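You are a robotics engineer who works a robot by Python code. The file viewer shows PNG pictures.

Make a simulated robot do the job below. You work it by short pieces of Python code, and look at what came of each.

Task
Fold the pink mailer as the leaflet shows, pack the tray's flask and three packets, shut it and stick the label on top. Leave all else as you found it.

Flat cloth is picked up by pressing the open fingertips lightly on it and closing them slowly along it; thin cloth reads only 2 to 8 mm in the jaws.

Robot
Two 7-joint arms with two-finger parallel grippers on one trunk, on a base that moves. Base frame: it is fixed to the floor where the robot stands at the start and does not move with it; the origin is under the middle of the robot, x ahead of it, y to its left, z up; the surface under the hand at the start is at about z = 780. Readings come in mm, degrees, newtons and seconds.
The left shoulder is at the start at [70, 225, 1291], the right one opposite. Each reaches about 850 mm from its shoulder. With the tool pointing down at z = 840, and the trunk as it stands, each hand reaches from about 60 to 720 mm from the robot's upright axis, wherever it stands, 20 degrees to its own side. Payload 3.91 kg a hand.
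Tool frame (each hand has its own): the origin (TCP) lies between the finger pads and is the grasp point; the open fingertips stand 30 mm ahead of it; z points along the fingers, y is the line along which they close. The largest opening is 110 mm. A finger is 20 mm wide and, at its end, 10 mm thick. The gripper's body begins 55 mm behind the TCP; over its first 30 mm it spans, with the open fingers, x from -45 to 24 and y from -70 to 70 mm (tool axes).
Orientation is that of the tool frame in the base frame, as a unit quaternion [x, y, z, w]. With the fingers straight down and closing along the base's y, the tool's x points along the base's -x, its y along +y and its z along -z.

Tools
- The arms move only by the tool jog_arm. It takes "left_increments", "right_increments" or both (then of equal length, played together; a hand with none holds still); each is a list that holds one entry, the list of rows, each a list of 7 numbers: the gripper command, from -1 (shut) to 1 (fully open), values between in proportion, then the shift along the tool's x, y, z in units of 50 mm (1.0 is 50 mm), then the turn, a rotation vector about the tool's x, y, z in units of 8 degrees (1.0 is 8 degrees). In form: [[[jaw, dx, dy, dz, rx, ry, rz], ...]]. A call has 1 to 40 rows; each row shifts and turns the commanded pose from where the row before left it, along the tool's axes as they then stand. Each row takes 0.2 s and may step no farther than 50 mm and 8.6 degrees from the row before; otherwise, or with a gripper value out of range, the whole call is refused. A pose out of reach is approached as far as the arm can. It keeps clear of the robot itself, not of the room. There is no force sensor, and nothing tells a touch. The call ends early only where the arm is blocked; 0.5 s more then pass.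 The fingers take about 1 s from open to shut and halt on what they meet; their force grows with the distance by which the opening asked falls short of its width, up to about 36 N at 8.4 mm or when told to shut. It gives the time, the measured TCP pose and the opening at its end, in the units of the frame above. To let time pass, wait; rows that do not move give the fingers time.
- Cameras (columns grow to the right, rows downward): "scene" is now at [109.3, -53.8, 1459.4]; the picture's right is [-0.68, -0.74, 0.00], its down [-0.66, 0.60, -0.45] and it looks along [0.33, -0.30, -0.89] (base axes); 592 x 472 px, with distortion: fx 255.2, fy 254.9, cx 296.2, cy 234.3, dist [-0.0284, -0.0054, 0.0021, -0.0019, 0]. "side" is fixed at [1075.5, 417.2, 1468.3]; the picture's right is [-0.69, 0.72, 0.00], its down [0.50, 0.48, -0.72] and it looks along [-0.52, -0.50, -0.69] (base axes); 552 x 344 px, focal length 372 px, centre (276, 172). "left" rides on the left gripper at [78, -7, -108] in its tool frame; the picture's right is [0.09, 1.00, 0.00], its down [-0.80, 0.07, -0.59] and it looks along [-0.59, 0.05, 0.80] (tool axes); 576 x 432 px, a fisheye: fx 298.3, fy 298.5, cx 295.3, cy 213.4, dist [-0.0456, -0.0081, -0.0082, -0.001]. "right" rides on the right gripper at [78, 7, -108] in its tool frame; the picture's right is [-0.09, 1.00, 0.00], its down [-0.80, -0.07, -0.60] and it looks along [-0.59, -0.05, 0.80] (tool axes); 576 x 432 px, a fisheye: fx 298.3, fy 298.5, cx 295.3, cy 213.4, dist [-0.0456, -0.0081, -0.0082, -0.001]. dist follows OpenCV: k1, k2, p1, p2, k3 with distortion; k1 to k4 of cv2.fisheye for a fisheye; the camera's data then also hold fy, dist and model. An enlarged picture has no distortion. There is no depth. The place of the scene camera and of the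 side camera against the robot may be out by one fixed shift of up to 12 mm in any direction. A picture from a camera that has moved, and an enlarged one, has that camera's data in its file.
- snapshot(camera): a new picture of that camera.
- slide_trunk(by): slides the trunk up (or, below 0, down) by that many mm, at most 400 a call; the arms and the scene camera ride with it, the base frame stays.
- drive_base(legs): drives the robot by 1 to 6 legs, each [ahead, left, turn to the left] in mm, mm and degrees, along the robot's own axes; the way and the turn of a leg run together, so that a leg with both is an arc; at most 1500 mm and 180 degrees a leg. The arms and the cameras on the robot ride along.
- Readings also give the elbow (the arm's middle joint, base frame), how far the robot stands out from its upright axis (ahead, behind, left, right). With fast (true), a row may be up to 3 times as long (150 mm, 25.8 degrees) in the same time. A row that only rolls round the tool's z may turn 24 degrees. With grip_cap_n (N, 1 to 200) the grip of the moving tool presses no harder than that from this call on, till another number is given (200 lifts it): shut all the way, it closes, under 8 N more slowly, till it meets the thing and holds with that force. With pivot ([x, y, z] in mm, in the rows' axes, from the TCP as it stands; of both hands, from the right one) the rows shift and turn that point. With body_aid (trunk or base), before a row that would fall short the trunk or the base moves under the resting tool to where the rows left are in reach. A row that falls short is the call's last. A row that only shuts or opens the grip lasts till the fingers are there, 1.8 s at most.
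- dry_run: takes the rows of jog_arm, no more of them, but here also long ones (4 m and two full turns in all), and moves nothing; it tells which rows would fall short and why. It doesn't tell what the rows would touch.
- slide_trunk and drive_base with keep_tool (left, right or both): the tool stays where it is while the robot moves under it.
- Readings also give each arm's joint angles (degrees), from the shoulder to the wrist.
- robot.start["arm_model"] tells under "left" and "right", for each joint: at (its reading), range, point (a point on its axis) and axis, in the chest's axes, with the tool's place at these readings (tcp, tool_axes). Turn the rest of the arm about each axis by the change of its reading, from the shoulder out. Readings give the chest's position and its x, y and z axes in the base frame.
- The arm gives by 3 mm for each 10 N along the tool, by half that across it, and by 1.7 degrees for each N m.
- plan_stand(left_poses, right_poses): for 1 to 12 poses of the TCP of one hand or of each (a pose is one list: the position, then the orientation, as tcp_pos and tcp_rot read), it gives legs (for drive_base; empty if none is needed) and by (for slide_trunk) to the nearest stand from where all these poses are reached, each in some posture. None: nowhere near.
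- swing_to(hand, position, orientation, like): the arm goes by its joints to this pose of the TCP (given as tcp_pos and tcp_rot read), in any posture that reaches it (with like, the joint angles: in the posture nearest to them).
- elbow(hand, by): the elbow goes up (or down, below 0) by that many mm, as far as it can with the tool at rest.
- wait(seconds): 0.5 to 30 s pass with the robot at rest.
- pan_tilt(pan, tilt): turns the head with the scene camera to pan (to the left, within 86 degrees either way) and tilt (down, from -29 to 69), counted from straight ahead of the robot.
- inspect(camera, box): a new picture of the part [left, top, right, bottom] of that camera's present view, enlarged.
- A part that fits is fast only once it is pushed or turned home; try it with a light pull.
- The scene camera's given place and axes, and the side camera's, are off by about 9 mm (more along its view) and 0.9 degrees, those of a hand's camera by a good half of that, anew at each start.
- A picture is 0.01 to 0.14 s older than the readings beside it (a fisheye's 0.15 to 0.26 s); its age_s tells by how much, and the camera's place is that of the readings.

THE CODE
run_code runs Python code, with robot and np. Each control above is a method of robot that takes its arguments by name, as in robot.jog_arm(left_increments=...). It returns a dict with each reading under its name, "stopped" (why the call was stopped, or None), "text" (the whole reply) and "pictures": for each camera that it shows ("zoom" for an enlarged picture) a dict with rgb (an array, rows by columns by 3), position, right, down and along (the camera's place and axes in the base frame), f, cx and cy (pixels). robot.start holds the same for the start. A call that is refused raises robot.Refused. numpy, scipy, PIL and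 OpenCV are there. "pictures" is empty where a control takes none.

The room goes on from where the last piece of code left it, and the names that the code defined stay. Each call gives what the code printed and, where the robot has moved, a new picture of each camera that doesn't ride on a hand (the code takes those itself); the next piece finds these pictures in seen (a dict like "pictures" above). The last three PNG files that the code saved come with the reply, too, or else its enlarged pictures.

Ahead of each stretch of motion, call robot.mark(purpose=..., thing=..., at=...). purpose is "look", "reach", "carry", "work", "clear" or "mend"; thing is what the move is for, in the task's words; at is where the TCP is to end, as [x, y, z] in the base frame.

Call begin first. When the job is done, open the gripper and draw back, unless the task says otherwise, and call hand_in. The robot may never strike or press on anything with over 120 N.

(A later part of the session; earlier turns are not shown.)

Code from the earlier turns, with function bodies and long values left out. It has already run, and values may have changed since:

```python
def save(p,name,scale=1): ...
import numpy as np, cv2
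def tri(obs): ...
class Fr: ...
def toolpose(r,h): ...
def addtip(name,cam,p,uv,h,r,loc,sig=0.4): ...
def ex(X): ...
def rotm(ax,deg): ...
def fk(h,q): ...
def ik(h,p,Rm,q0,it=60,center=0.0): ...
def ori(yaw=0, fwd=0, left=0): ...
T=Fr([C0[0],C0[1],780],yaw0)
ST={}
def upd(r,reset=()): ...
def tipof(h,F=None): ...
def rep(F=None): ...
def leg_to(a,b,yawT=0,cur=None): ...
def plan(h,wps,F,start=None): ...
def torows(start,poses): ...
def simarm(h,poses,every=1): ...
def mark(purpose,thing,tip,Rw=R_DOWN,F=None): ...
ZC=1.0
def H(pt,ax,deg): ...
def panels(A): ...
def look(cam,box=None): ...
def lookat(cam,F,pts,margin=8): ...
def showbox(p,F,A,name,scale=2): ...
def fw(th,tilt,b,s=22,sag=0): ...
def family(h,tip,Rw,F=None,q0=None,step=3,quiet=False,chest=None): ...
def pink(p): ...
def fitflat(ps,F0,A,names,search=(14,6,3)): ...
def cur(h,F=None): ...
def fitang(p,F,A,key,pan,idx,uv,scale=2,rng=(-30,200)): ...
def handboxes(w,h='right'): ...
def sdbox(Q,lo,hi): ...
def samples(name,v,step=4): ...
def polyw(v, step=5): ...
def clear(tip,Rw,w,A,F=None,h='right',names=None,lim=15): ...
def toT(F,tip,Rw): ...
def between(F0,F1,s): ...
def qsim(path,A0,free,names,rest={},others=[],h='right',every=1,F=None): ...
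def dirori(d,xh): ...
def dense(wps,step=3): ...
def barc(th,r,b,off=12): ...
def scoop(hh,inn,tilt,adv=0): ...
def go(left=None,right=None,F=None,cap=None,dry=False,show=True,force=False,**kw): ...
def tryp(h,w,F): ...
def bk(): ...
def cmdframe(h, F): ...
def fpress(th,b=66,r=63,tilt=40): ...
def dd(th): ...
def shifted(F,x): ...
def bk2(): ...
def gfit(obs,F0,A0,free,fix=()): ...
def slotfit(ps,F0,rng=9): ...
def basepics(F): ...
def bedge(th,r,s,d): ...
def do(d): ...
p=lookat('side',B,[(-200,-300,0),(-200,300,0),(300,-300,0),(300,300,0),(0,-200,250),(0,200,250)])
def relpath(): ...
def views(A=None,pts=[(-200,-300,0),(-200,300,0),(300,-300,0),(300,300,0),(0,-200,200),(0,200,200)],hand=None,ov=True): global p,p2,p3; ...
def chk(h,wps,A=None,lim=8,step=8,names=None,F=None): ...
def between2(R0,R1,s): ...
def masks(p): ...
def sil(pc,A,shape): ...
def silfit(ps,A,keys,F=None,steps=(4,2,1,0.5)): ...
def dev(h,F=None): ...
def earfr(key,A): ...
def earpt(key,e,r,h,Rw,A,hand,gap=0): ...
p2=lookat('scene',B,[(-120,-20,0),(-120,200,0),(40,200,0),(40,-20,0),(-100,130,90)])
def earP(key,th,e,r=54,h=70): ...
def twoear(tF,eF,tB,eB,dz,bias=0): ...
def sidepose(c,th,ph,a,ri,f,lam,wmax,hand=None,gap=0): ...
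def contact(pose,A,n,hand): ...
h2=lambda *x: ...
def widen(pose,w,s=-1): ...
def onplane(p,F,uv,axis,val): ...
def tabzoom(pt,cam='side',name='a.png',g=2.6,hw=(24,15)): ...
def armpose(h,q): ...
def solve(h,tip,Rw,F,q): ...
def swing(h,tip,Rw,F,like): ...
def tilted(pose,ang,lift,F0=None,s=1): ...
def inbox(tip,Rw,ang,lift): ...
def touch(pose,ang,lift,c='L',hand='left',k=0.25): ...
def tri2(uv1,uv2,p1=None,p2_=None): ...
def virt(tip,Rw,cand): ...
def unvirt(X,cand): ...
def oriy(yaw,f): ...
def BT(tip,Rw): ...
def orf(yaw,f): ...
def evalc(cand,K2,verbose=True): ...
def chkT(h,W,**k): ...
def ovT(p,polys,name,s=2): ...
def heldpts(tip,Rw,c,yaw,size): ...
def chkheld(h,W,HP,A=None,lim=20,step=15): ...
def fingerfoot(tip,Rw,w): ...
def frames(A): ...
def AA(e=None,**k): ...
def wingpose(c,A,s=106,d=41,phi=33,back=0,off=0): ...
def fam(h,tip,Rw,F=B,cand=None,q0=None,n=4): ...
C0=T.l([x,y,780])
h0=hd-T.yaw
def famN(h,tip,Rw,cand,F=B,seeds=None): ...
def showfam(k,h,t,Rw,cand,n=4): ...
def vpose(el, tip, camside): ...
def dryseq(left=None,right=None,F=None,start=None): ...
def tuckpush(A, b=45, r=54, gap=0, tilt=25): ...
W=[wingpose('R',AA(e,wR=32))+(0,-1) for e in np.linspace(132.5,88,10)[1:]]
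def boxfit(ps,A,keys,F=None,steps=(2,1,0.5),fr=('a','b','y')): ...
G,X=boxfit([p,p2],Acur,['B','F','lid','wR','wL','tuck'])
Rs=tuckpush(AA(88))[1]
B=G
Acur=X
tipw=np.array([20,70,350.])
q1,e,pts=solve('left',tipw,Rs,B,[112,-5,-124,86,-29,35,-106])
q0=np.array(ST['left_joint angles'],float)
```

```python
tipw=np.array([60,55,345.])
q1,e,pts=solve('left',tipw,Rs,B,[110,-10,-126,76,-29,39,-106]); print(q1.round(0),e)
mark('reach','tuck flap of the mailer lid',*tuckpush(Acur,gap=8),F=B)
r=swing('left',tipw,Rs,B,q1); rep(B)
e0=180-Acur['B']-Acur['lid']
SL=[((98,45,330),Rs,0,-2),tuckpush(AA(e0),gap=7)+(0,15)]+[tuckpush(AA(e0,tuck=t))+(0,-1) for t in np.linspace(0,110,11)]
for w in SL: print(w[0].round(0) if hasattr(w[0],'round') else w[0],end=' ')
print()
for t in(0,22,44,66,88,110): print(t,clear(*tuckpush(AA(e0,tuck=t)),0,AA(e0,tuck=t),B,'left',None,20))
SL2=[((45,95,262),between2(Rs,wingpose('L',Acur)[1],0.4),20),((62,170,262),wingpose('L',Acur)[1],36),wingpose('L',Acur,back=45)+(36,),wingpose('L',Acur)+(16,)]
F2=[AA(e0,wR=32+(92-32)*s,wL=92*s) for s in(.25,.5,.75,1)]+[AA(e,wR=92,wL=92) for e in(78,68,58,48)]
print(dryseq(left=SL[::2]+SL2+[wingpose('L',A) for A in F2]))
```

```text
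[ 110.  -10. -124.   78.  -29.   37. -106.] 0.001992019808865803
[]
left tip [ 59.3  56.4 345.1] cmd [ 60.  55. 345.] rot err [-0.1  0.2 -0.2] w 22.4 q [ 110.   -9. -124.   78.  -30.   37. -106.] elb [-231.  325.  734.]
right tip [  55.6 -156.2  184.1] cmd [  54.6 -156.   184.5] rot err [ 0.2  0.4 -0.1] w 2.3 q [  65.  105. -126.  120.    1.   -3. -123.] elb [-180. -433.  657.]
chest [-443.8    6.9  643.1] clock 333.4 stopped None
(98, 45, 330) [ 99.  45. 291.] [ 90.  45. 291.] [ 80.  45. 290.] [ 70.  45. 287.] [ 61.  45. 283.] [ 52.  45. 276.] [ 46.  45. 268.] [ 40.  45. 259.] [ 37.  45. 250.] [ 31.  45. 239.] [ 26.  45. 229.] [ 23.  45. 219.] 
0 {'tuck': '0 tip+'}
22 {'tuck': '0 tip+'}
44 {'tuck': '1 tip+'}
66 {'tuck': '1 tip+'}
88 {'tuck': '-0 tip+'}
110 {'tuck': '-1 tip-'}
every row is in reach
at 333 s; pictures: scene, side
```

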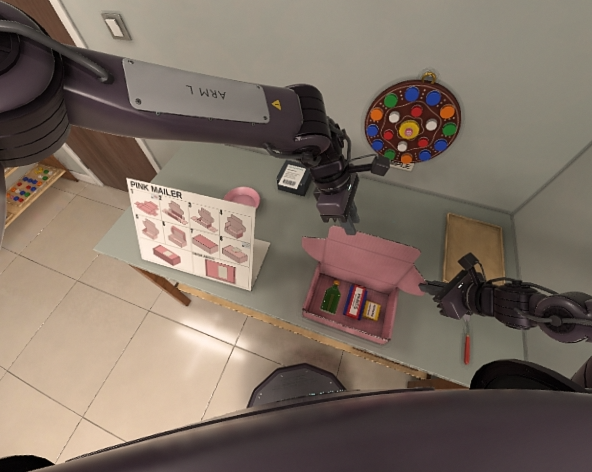

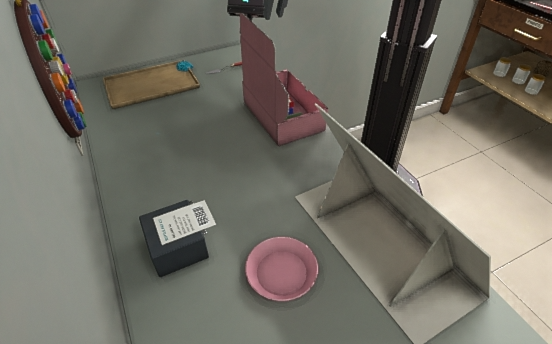

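```python
hold=cur('right',B)
SL=[((100,45,332),Rs,0,-3),tuckpush(AA(e0),gap=7)+(0,15)]
r=go(left=SL,right=[hold[:2]+(0,-1)],F=B,cap=24,show=False); print(ST['left_grip_width'],tipof('left',B))
W=[tuckpush(AA(e0,tuck=t))+(0,-1) for t in np.linspace(0,110,11)]
mark('work','tuck flap of the mailer lid',*W[-1][:2],F=B)
r=go(left=W,F=B,cap=24)
Acur=AA(e0,tuck=110)
views(ov=True,hand='right',pts=[(-100,-200,0),(-100,200,0),(120,-200,320),(120,200,320)])
```

```text
0.2 [ 99.5  45.2 291.2]
left tip [ 22.6  45.  221.5] cmd [ 23.3  45.  218.9] rot err [ 0.   0.2 -0. ] w 0.2 q [  93.  -10. -126.   77.  -32.   23. -114.] elb [-218.  328.  649.]
right tip [  53.8 -157.   185.8] cmd [  54.6 -156.   184.5] rot err [-0.   0.1  0.4] w 2.4 q [  64.  105. -125.  120.    1.   -3. -123.] elb [-176. -434.  658.]
chest [-445.8    6.9  641.2] clock 337.8 stopped None
at 338 s; pictures: scene, side, a.png, b.png, c.png
```

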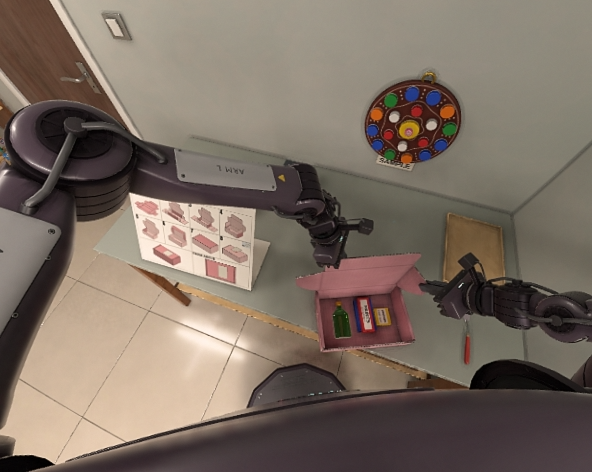

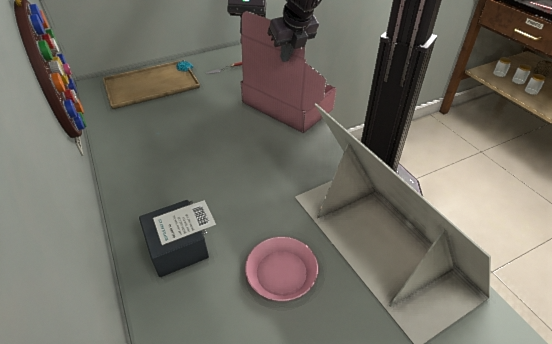

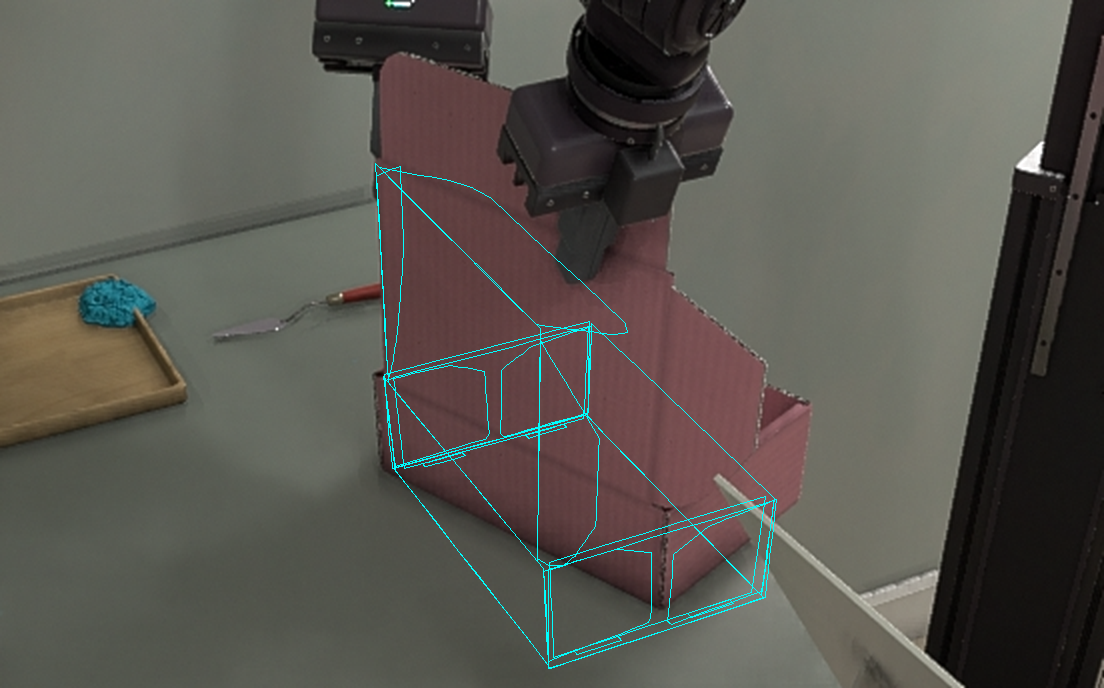

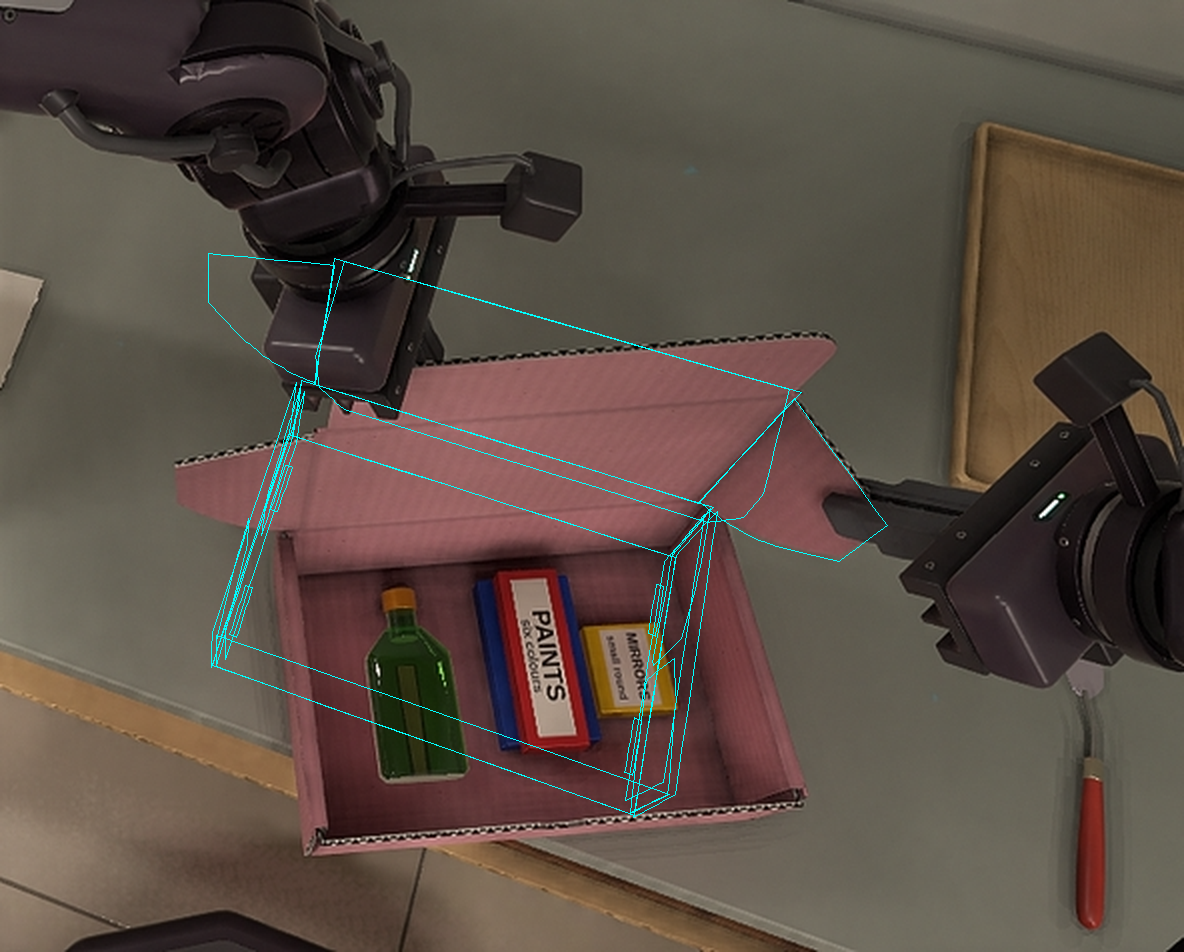

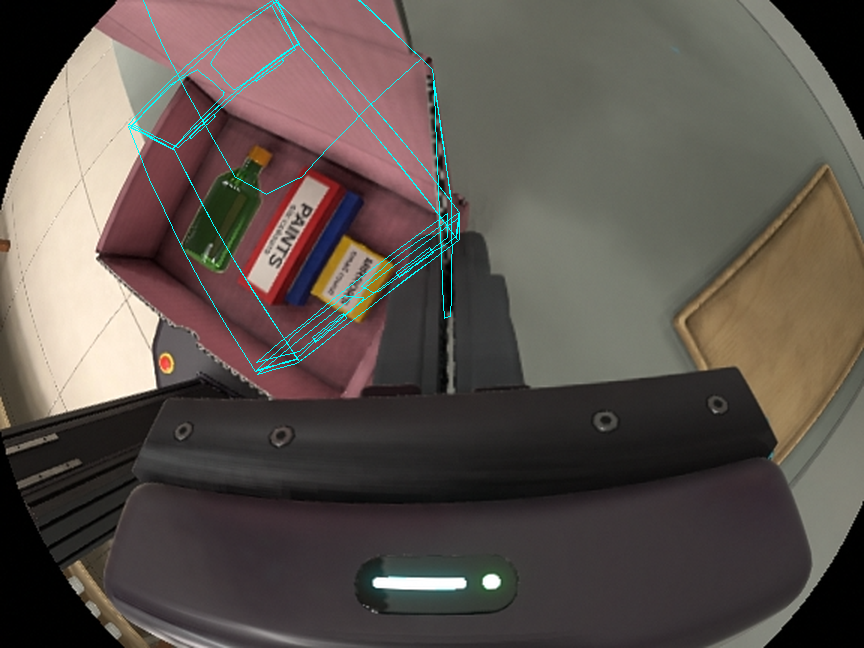

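```python
Bgood=B
hR=(frames(AA(89))['lid']@np.array([156.5+100,-115,ZC,1]))[:3]; print(hR)
def rotB(F,piv,deg):
    P=F.w([piv[0],piv[1],0]); return Fr(P+rotm([0,0,1],deg)@(F.o-P),F.yaw+deg)
B1=rotB(Bgood,hR,22); X0=AA(89,tuck=3,wR=12,wL=1)
p=lookat('side',B1,[(-100,-200,0),(-100,200,0),(120,-200,320),(120,200,320)]); p2=lookat('scene',B1,[(-100,-200,0),(-100,200,0),(120,-200,320),(120,200,320)]); p3=look('right')
G,X=boxfit([p,p2],X0,['B','F','lid','wR','wL','tuck'],F=B1,steps=(4,2,1,0.5))
print(T.l(G.o),G.yaw-T.yaw)
showbox(p,G,X,'a.png',2); showbox(p2,G,X,'b.png',2); showbox(p3,G,X,'c.png',1.5)
```

```text
[  80.6 -115.   178.4]
{'B': 88.5, 'F': 90.0, 'lid': 1.7, 'wR': 59.0, 'wL': 1.0, 'tuck': 5.5, 'a': -2.5, 'b': -3.0, 'y': 4} e 89.8 11013 2419
[-79.3 -42.2   0. ] 24.636137812196385
at 338 s; pictures: a.png, b.png, c.png
```

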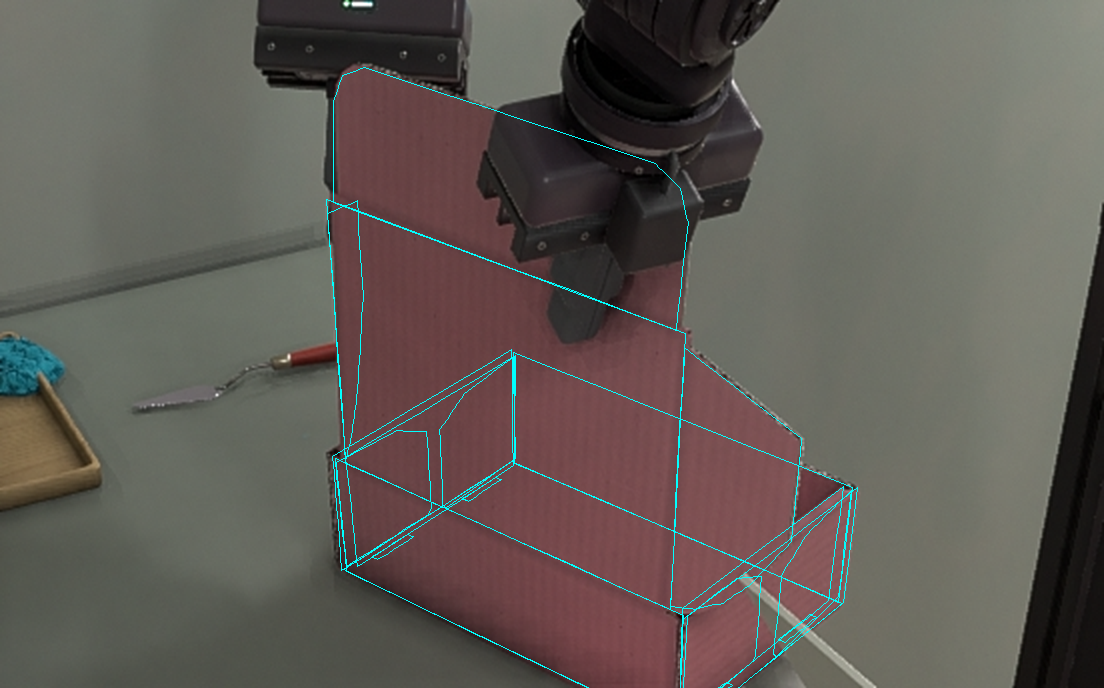

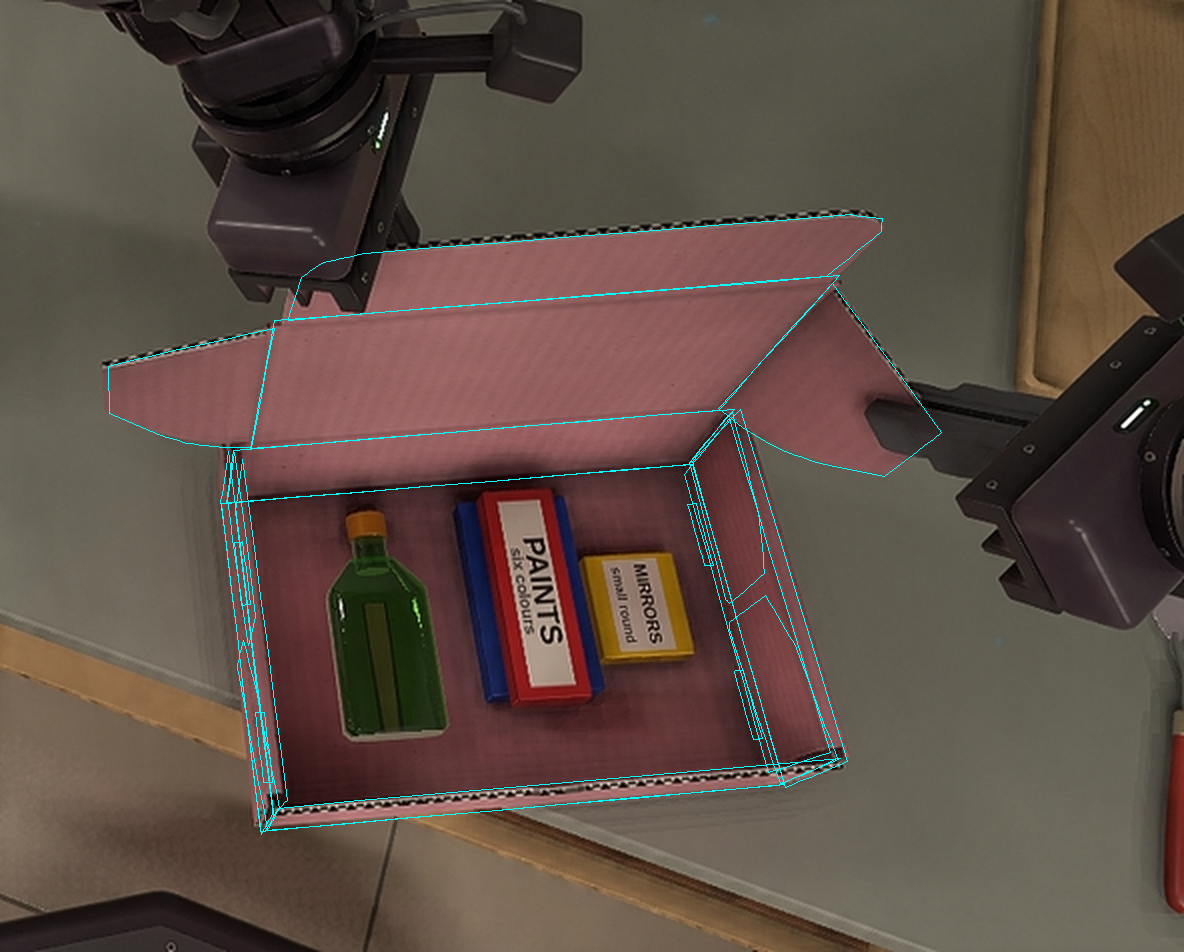

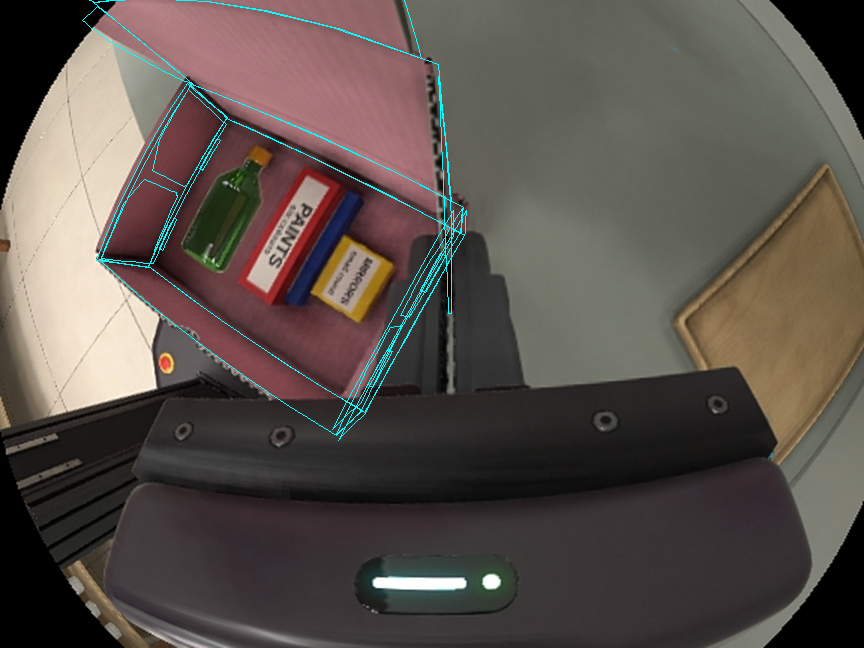

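```python
B=G; Acur=X
print(tipof('left',B),cur('left',B)[1].round(2))
def inpanel(h,name,A,F):
    M=frames(A)[name]; p_,Rm=toolpose(ST,h); t=F.l(p_+30*Rm[:,2]); Rl=F.R.T@Rm
    return M[:3,:3].T@(t-M[:3,3]),M[:3,:3].T@Rl
t,Rl=inpanel('right','wR',Acur,B); print(t-[156.5,-115,ZC],Rl.round(3))
print(clear(tipof('left',B),cur('left',B)[1],0,Acur,B,'left',None,20))
RwL=wingpose('L',Acur)[1]; Rc=cur('left',B)[1]; tc=cur('left',B)[0]
WL=[(tc+[4,14,20],Rc,4,13),((88,160,256),between2(Rc,RwL,0.6),24,22),wingpose('L',Acur,back=58)+(34,20),wingpose('L',Acur,back=40)+(34,12)]
chk('left',WL+[wingpose('L',Acur)+(30,)],lim=14,step=10)
_=go(left=WL+[wingpose('L',Acur)+(30,12)],F=B,dry=True)
```

```text
[ 91.2  54.9 221.5] [[-0.4 -0.9 -0.2]
 [-0.8  0.4 -0.4]
 [ 0.4  0.  -0.9]]
[107.5 -51.1  -1.2] [[ 0.6  0.  -0.8]
 [ 0.8  0.   0.6]
 [ 0.  -1.   0. ]]
{'lid': '-2 tip+', 'tuck': '-2 tip+'}
left [ 93.  59. 226.] 1 {'lid': '-1 tip+', 'tuck': '-1 tip+'}
left [ 95.  64. 232.] 3 {'lid': '1 tip+', 'tuck': '-0 tip+'}
left [ 96.  69. 239.] 4 {'lid': '6 tip+', 'tuck': '1 tip+'}
left [ 95.  78. 241.] 6 {'lid': '5 tip+', 'tuck': '-0 tip+'}
left [ 94.  87. 242.] 8 {'lid': '5 tip+', 'tuck': '-2 tip+'}
left [ 94.  96. 244.] 10 {'lid': '5 tip+', 'tuck': '-3 tip+', 'wL': '13 tip+'}
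left [ 93. 105. 246.] 12 {'lid': '7 tip+', 'tuck': '-4 tip+'}
left [ 92. 114. 247.] 14 {'lid': '12 tip+', 'tuck': '-2 tip+'}
left [ 91. 123. 249.] 16 {'tuck': '6 tip+'}
left [ 80. 161. 185.] 30 {'wL': '14 tip-'}
16 rows; every row is in reach
left max ik err 0.0 end q [  81.   22. -122.   98.  -24.    1. -114.] elb [-315.  464.  588.]
at 338 s; pictures: scene, side
```

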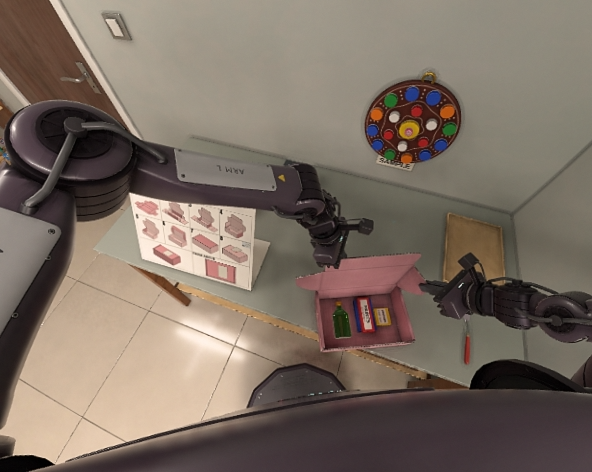

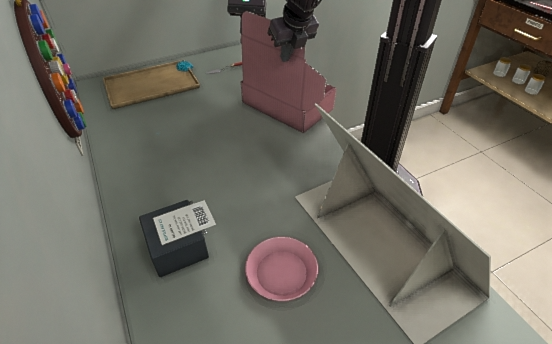

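```python
WL=[(tc+[12,16,20],Rc,0,15),((100,135,250),between2(Rc,RwL,0.6),8,24),((86,184,243),between2(Rc,RwL,0.9),34,20),wingpose('L',Acur,back=42)+(38,12)]
chk('left',WL+[wingpose('L',Acur)+(30,)],lim=8,step=10)
mark('mend','left wing of the mailer lid',*wingpose('L',Acur),F=B)
r=go(left=WL,F=B)
vp=[(-100,-200,0),(-100,200,0),(120,-200,320),(120,200,320)]
p=lookat('side',B,vp); p2=lookat('scene',B,vp); p3=look('left'); p4=look('right')
G,X=boxfit([p,p2],Acur,['B','F','lid','wR','wL','tuck'],steps=(2,1,0.5))
save(p,'a.png',2); save(p2,'b.png',2); showbox(p3,G,X,'c.png',2)
```

```text
left [ 96.  60. 226.] 0 {'lid': '2 tip+', 'tuck': '2 tip+'}
left [100.  65. 232.] 0 {'lid': '6 tip+', 'tuck': '6 tip+'}
left [102. 107. 245.] 5 {'tuck': '7 tip+'}
left [101. 117. 247.] 6 {'tuck': '7 tip+'}
left tip [ 79.  184.7 219.7] cmd [ 79.4 185.1 219.9] rot err [ 0.2  0.  -0.3] w 38.4 q [  91.   25. -127.  105.  -21.    3. -110.] elb [-323.  476.  633.]
right tip [  38.  -142.6  185.9] cmd [  38.7 -141.7  184.5] rot err [0.2 0.  0.2] w 2.4 q [  64.  105. -125.  120.    1.   -3. -123.] elb [-179. -436.  658.]
chest [-444.9    9.   640.6] clock 341.3 stopped None
{'B': 88.5, 'F': 90.0, 'lid': 2.0, 'wR': 58.5, 'wL': 1.0, 'tuck': 3.5, 'a': 1, 'b': -0.5, 'y': 0} e 89.5 3060 2378
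at 341 s; pictures: scene, side, a.png, b.png, c.png
```

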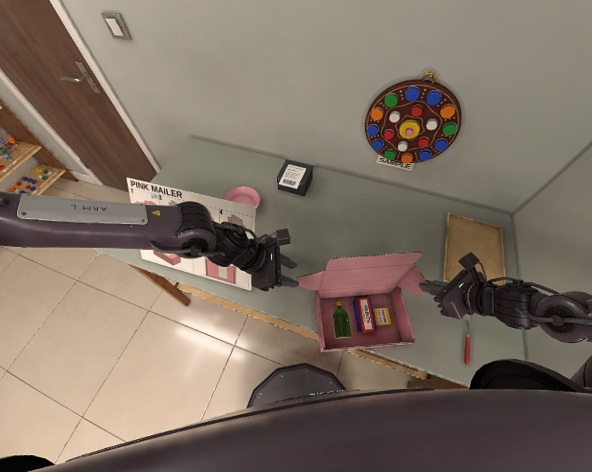

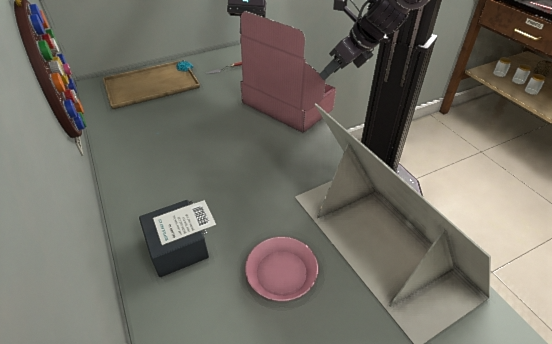

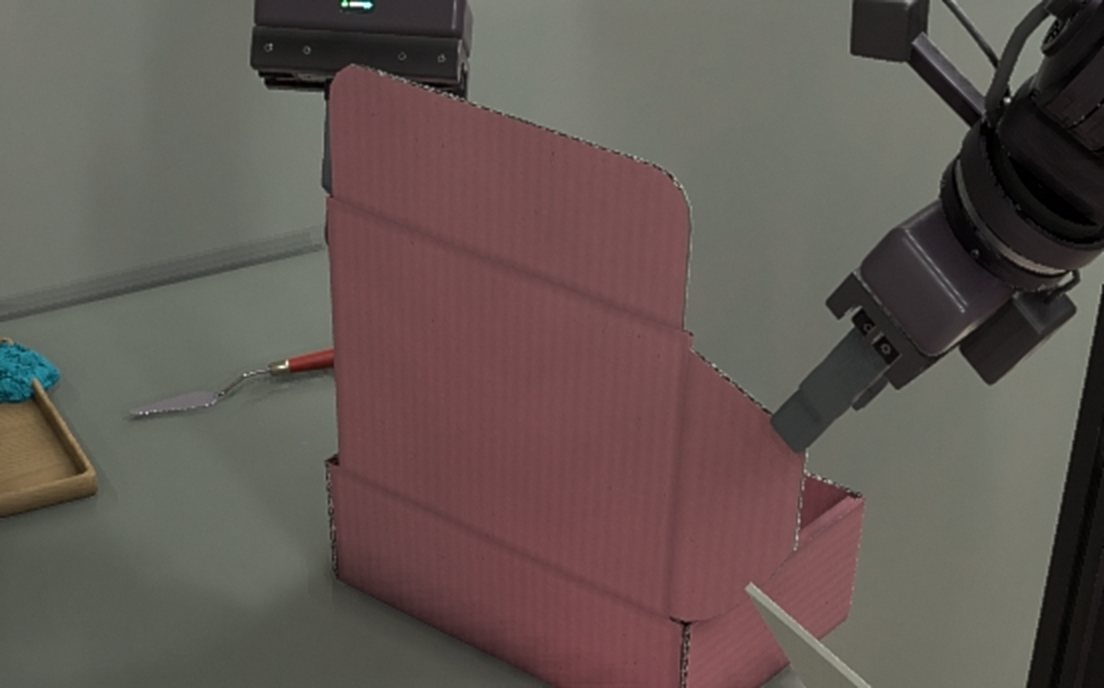

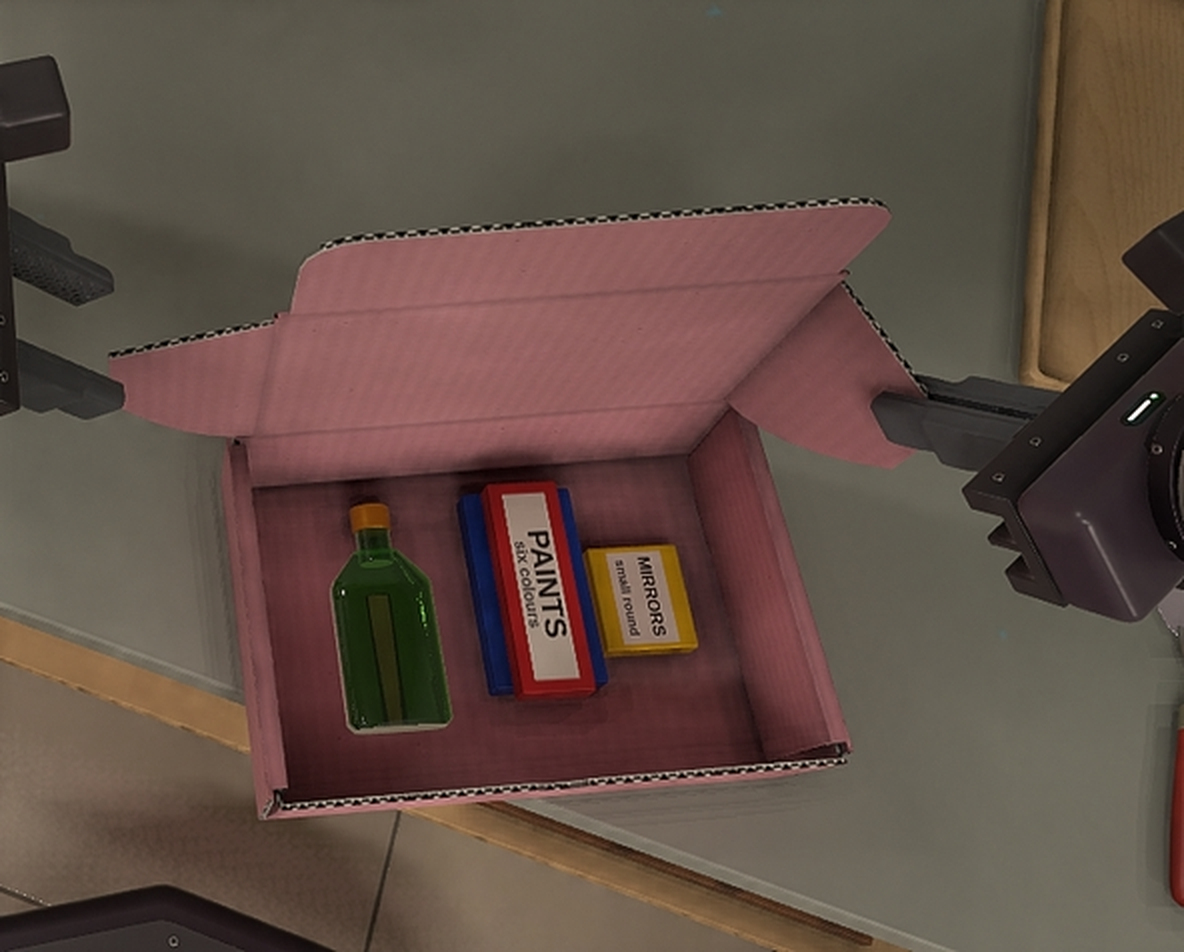

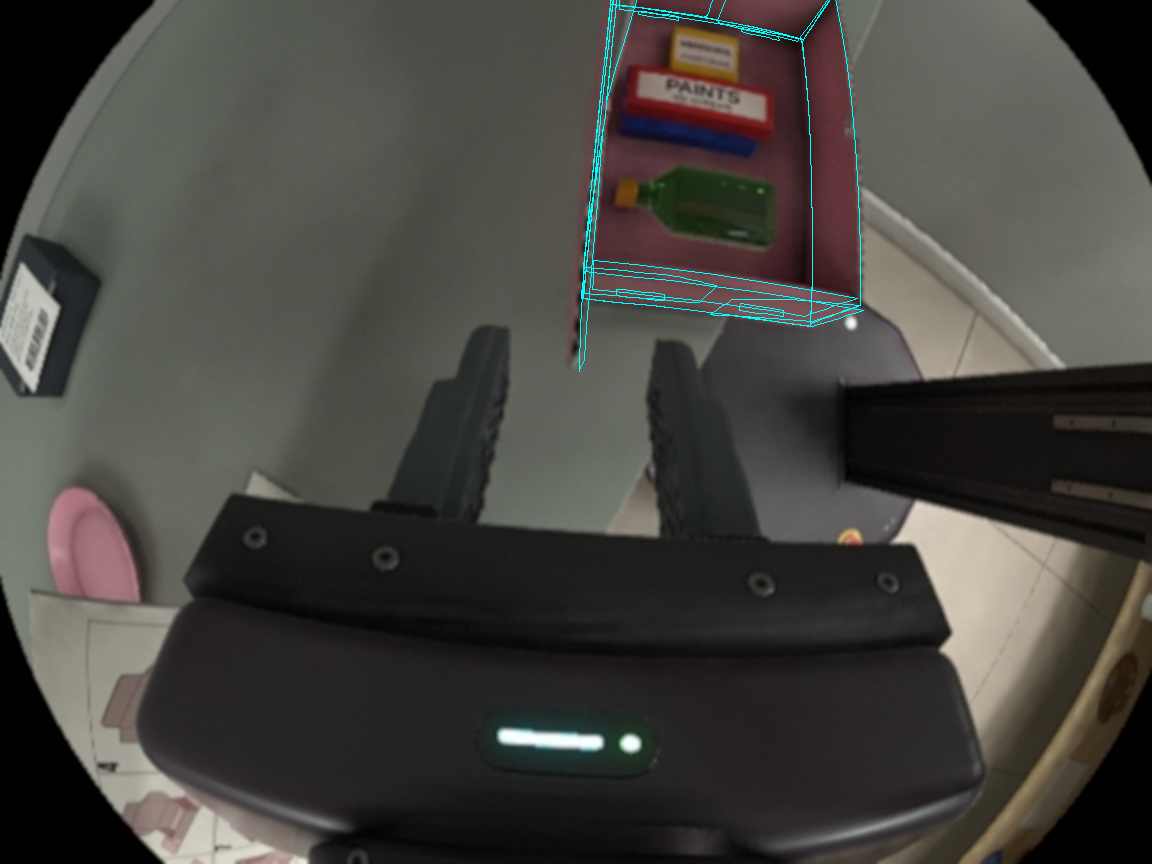

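```python
for nm,u1,u2 in[('lidTL',(692,333),(277,316)),('lidTR',(328,197),(847,271)),('backTL',(686,622),(238,441)),('frontTL',(861,496),(275,808))]:
    Xp,e=tri([(p,h2(*u1)),(p2,h2(*u2))]); print(nm,G.l(Xp),e)
Xp,e=tri([(p3,h2(571,364)),(p2,h2(109,354))]); print('wingL',G.l(Xp),e)
P=panels(X); print(P['lid'].round(1),P['wL'][5].round(1),P['wR'][5].round(1))
print(inpanel('right','wR',X,G)[0]-[156.5,-115,ZC])
pz=lookat('scene',G,[P['wR'][i] for i in(0,4,5,6)],10); showbox(pz,G,X,'a.png',2)
showbox(p4,G,X,'c.png',2)
```

```text
lidTL [ 78.4 116.4 235.5] [0.7, 0.7]
lidTR [  77.8 -114.3  235.6] [0.2, 0.2]
backTL [ 80.9 123.4  80.6] [0.3, 0.3]
frontTL [-81.1 126.   77.3] [1.7, 1.7]
wingL [ 82.6 184.5 198.8] [0.0, 0.0]
[[  81.  -115.3   78.5]
 [  79.7 -115.3  233.5]
 [  79.7  115.3  233.5]
 [  81.   115.3   78.5]] [ 78.8 183.  202.6] [  22.  -150.5  202.1]
[107.8 -50.9  -0.6]
at 341 s; pictures: a.png, c.png
```

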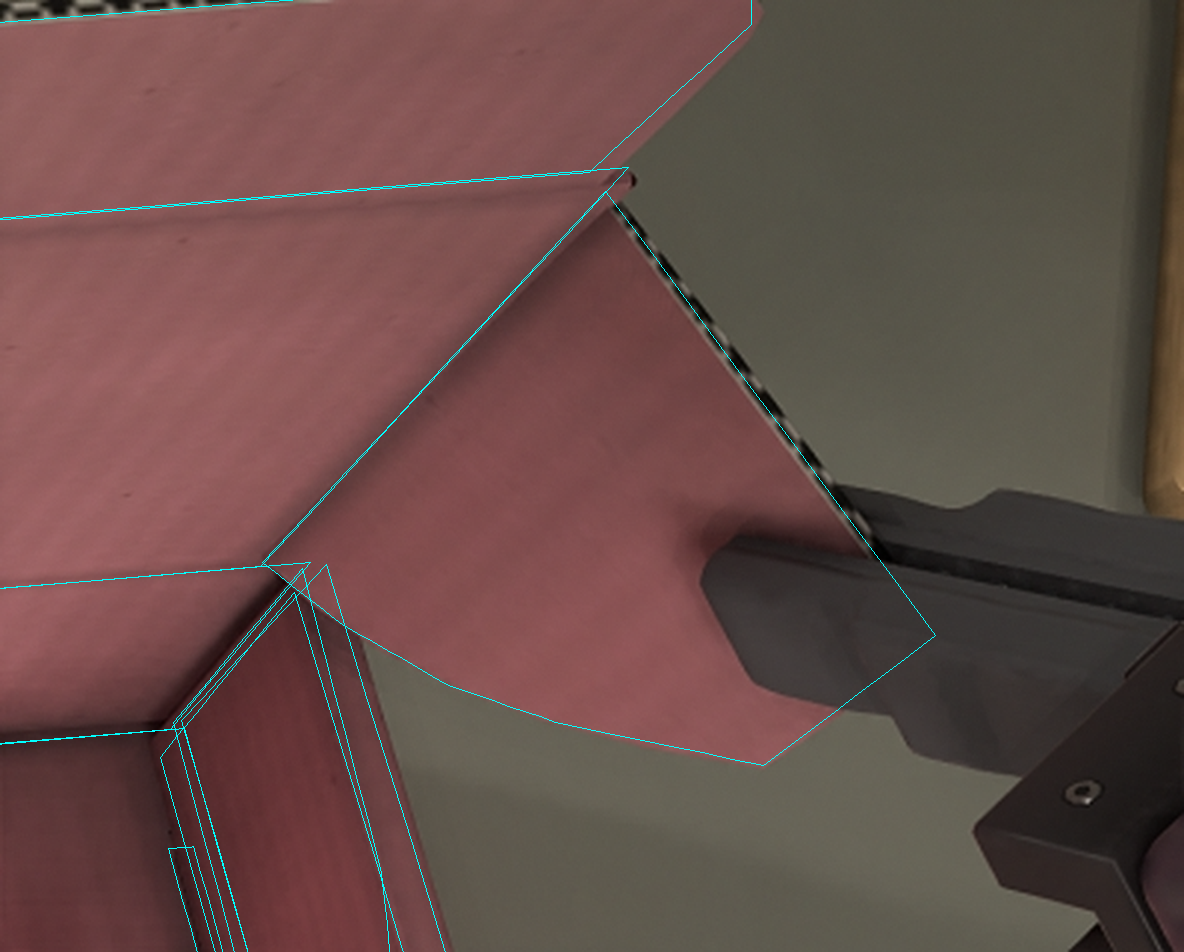

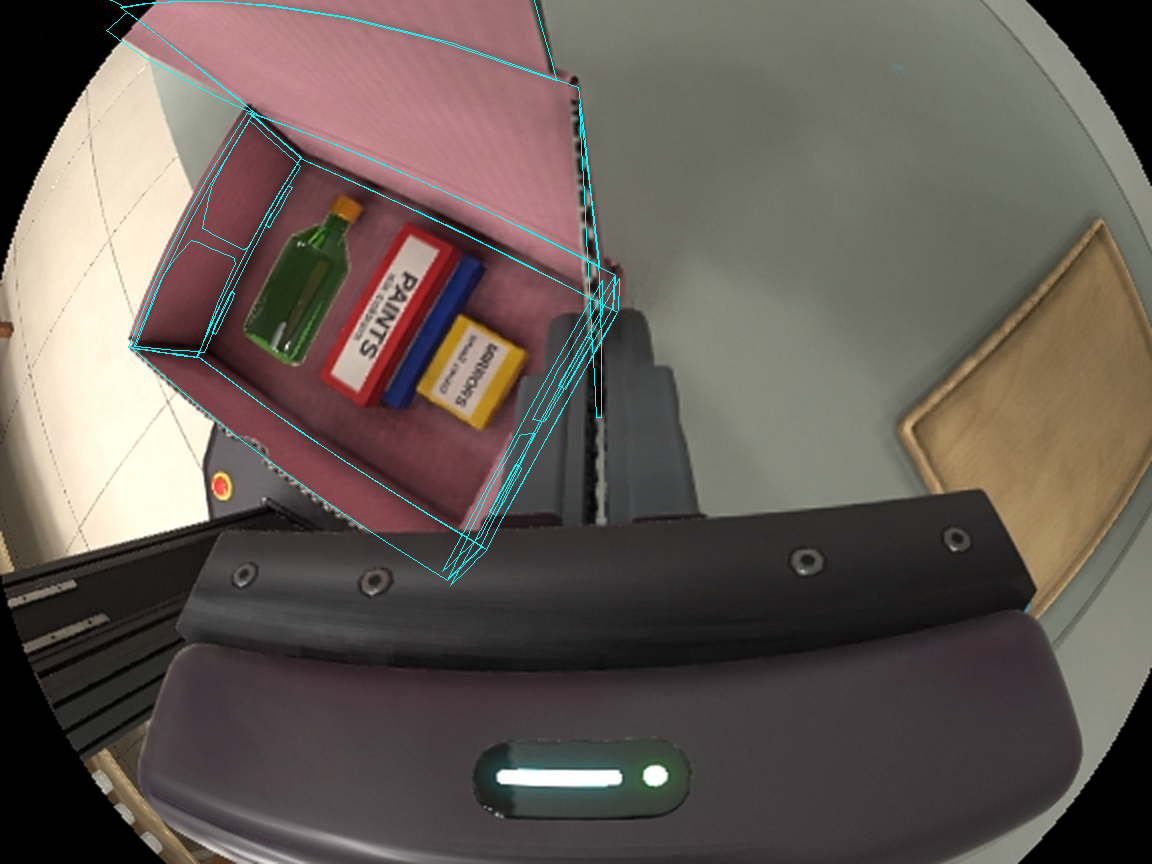

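```python
B=G; Acur=dict(X); Acur['wL']=-1
r=go(left=[wingpose('L',Acur,back=20)+(24,11),wingpose('L',Acur)+(16,10)],F=B,cap=14,show=False)
r=go(left=[wingpose('L',Acur)+(0,-1)],F=B,cap=14)
print(inpanel('left','wL',Acur,B)[0]-[156.5,115,ZC],inpanel('right','wR',Acur,B)[0]-[156.5,-115,ZC])
Bt=Fr(T.w([-25,-3,0]),T.yaw)
def lerpF(F0,F1,s):
    h0_=F0.w([81,0,0]); h1_=F1.w([81,0,0]); yw=F0.yaw+(F1.yaw-F0.yaw)*s
    return Fr(h0_+(h1_-h0_)*s-rotm([0,0,1],yw)@[81,0,0],yw)
def toT(F,pose): return T.l(F.w(pose[0])),T.R.T@F.R@pose[1]
PL=dict(s=107,d=46); PR=dict(s=106.8,d=49)
e0=180-Acur['B']-Acur['lid']; WLs=[];WRs=[]
for s in np.linspace(0,1,15)[1:]:
    sb=min(1,s/0.8); sb=sb*sb*(3-2*sb); F_=lerpF(B,Bt,sb); A=AA(e0,wL=-1+93.5*s,wR=58.5+34*s)
    WLs.append(toT(F_,wingpose('L',A,**PL))+(0,-1)); WRs.append(toT(F_,wingpose('R',A,**PR))+(0,-1))
    c=clear(*wingpose('L',A,**PL),3,A,F_,'left',['tuck'],60)
    print(round(s,2),WLs[-1][0].round(0),WRs[-1][0].round(0),c)
LOW=[AA(e,wL=92.5,wR=92.5) for e in np.linspace(e0,48,9)[1:]]
WL2=[toT(Bt,wingpose('L',A,**PL))+(0,-1) for A in LOW]; WR2=[toT(Bt,wingpose('R',A,**PR))+(0,-1) for A in LOW]
_=go(left=WLs+WL2,right=WRs+WR2,dry=True)
```

```text
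left tip [ 79.6 162.4 186.2] cmd [ 80.9 161.  185.5] rot err [ 0.3 -0.1 -0.1] w 2.3 q [  86.   20. -127.   98.  -19.    3. -112.] elb [-300.  457.  609.]
right tip [  36.8 -142.1  185.6] cmd [  37.7 -141.2  184.5] rot err [-0.1  0.5 -0. ] w 2.4 q [  64.  105. -125.  120.    0.   -3. -122.] elb [-179. -436.  658.]
chest [-444.6    9.   640.6] clock 344.1 stopped None
[107.8  47.3   1.3] [107.5 -51.1  -0.4]
0.07 [-74. 136. 185.] [  13. -153.  185.] {'tuck': '58 tip+'}
0.14 [-71. 136. 185.] [  12. -152.  185.] {'tuck': '58 tip+'}
0.21 [-64. 136. 185.] [  10. -150.  185.] {'tuck': '58 tip+'}
0.29 [-54. 136. 185.] [   9. -148.  185.] {'tuck': '57 tip+'}
0.36 [-42. 137. 185.] [   8. -145.  185.] {'tuck': '57 tip+'}
0.43 [-29. 137. 185.] [   7. -141.  185.] {'tuck': '57 tip+'}
0.5 [-17. 136. 185.] [   6. -137.  185.] {'tuck': '57 tip+'}
0.57 [ -5. 135. 185.] [   6. -133.  185.] {'tuck': '56 tip+'}
0.64 [  4. 133. 185.] [   6. -129.  185.] {'tuck': '56 tip+'}
0.71 [  9. 130. 185.] [   6. -125.  185.] {'tuck': '55 cam'}
0.79 [ 11. 126. 185.] [   6. -122.  185.] {'tuck': '53 cam'}
0.86 [ 10. 121. 185.] [   6. -120.  185.] {'tuck': '52 cam'}
0.93 [  9. 115. 185.] [   6. -118.  185.] {'tuck': '50 cam'}
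1.0 [  9. 110. 185.] [   6. -116.  185.] {'tuck': '48 cam'}
22 rows; every row is in reach
left max ik err 0.4 end q [  38.    1. -140.   65.   74.  -42. -119.] elb [-351.  318.  394.]
right max ik err 0.2 end q [ -33.   23.  -46.   87.   81.    3. -139.] elb [-344. -308.  395.]
at 344 s; pictures: scene, side
```

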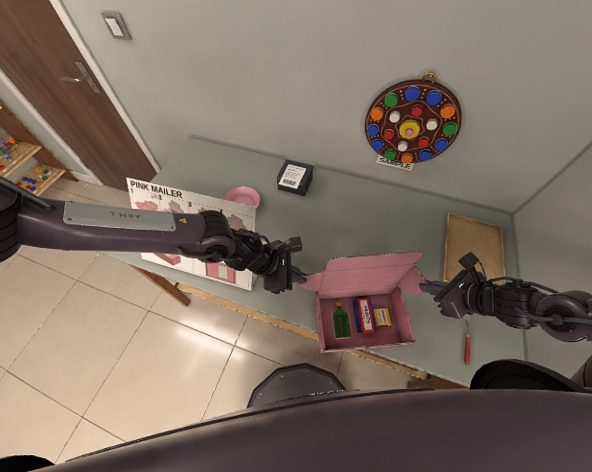

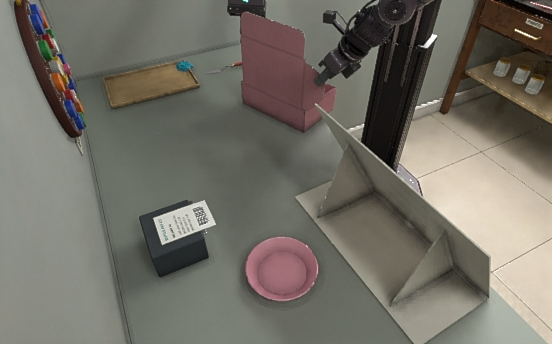

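```python
mark('mend','pink mailer, set back square by its wings',*WLs[-1][:2])
r=go(left=WLs[:7],right=WRs[:7],cap=14)
s=0.5; sb=s/0.8; sb=sb*sb*(3-2*sb); F_=lerpF(B,Bt,sb); A=AA(e0,wL=-1+93.5*s,wR=58.5+34*s)
p=lookat('side',F_,vp); p2=lookat('scene',F_,vp); showbox(p,F_,A,'a.png',2); showbox(p2,F_,A,'b.png',2)
```

```text
left tip [-17.4 136.9 185.6] cmd [-16.7 136.4 185.2] rot err [ 0.3  0.2 -0.2] w 2.4 q [  79.   17. -120.   96.  -22.  -18.  -90.] elb [-293.  444.  577.]
right tip [   6.1 -138.   183.5] cmd [   6.2 -137.4  184.9] rot err [-0.1  0.1  0. ] w 2.0 q [  56.   95. -127.  130.   21.  -38.  -98.] elb [-138. -418.  636.]
chest [-444.9    8.5  642.3] clock 346.6 stopped None
at 347 s; pictures: scene, side, a.png, b.png
```

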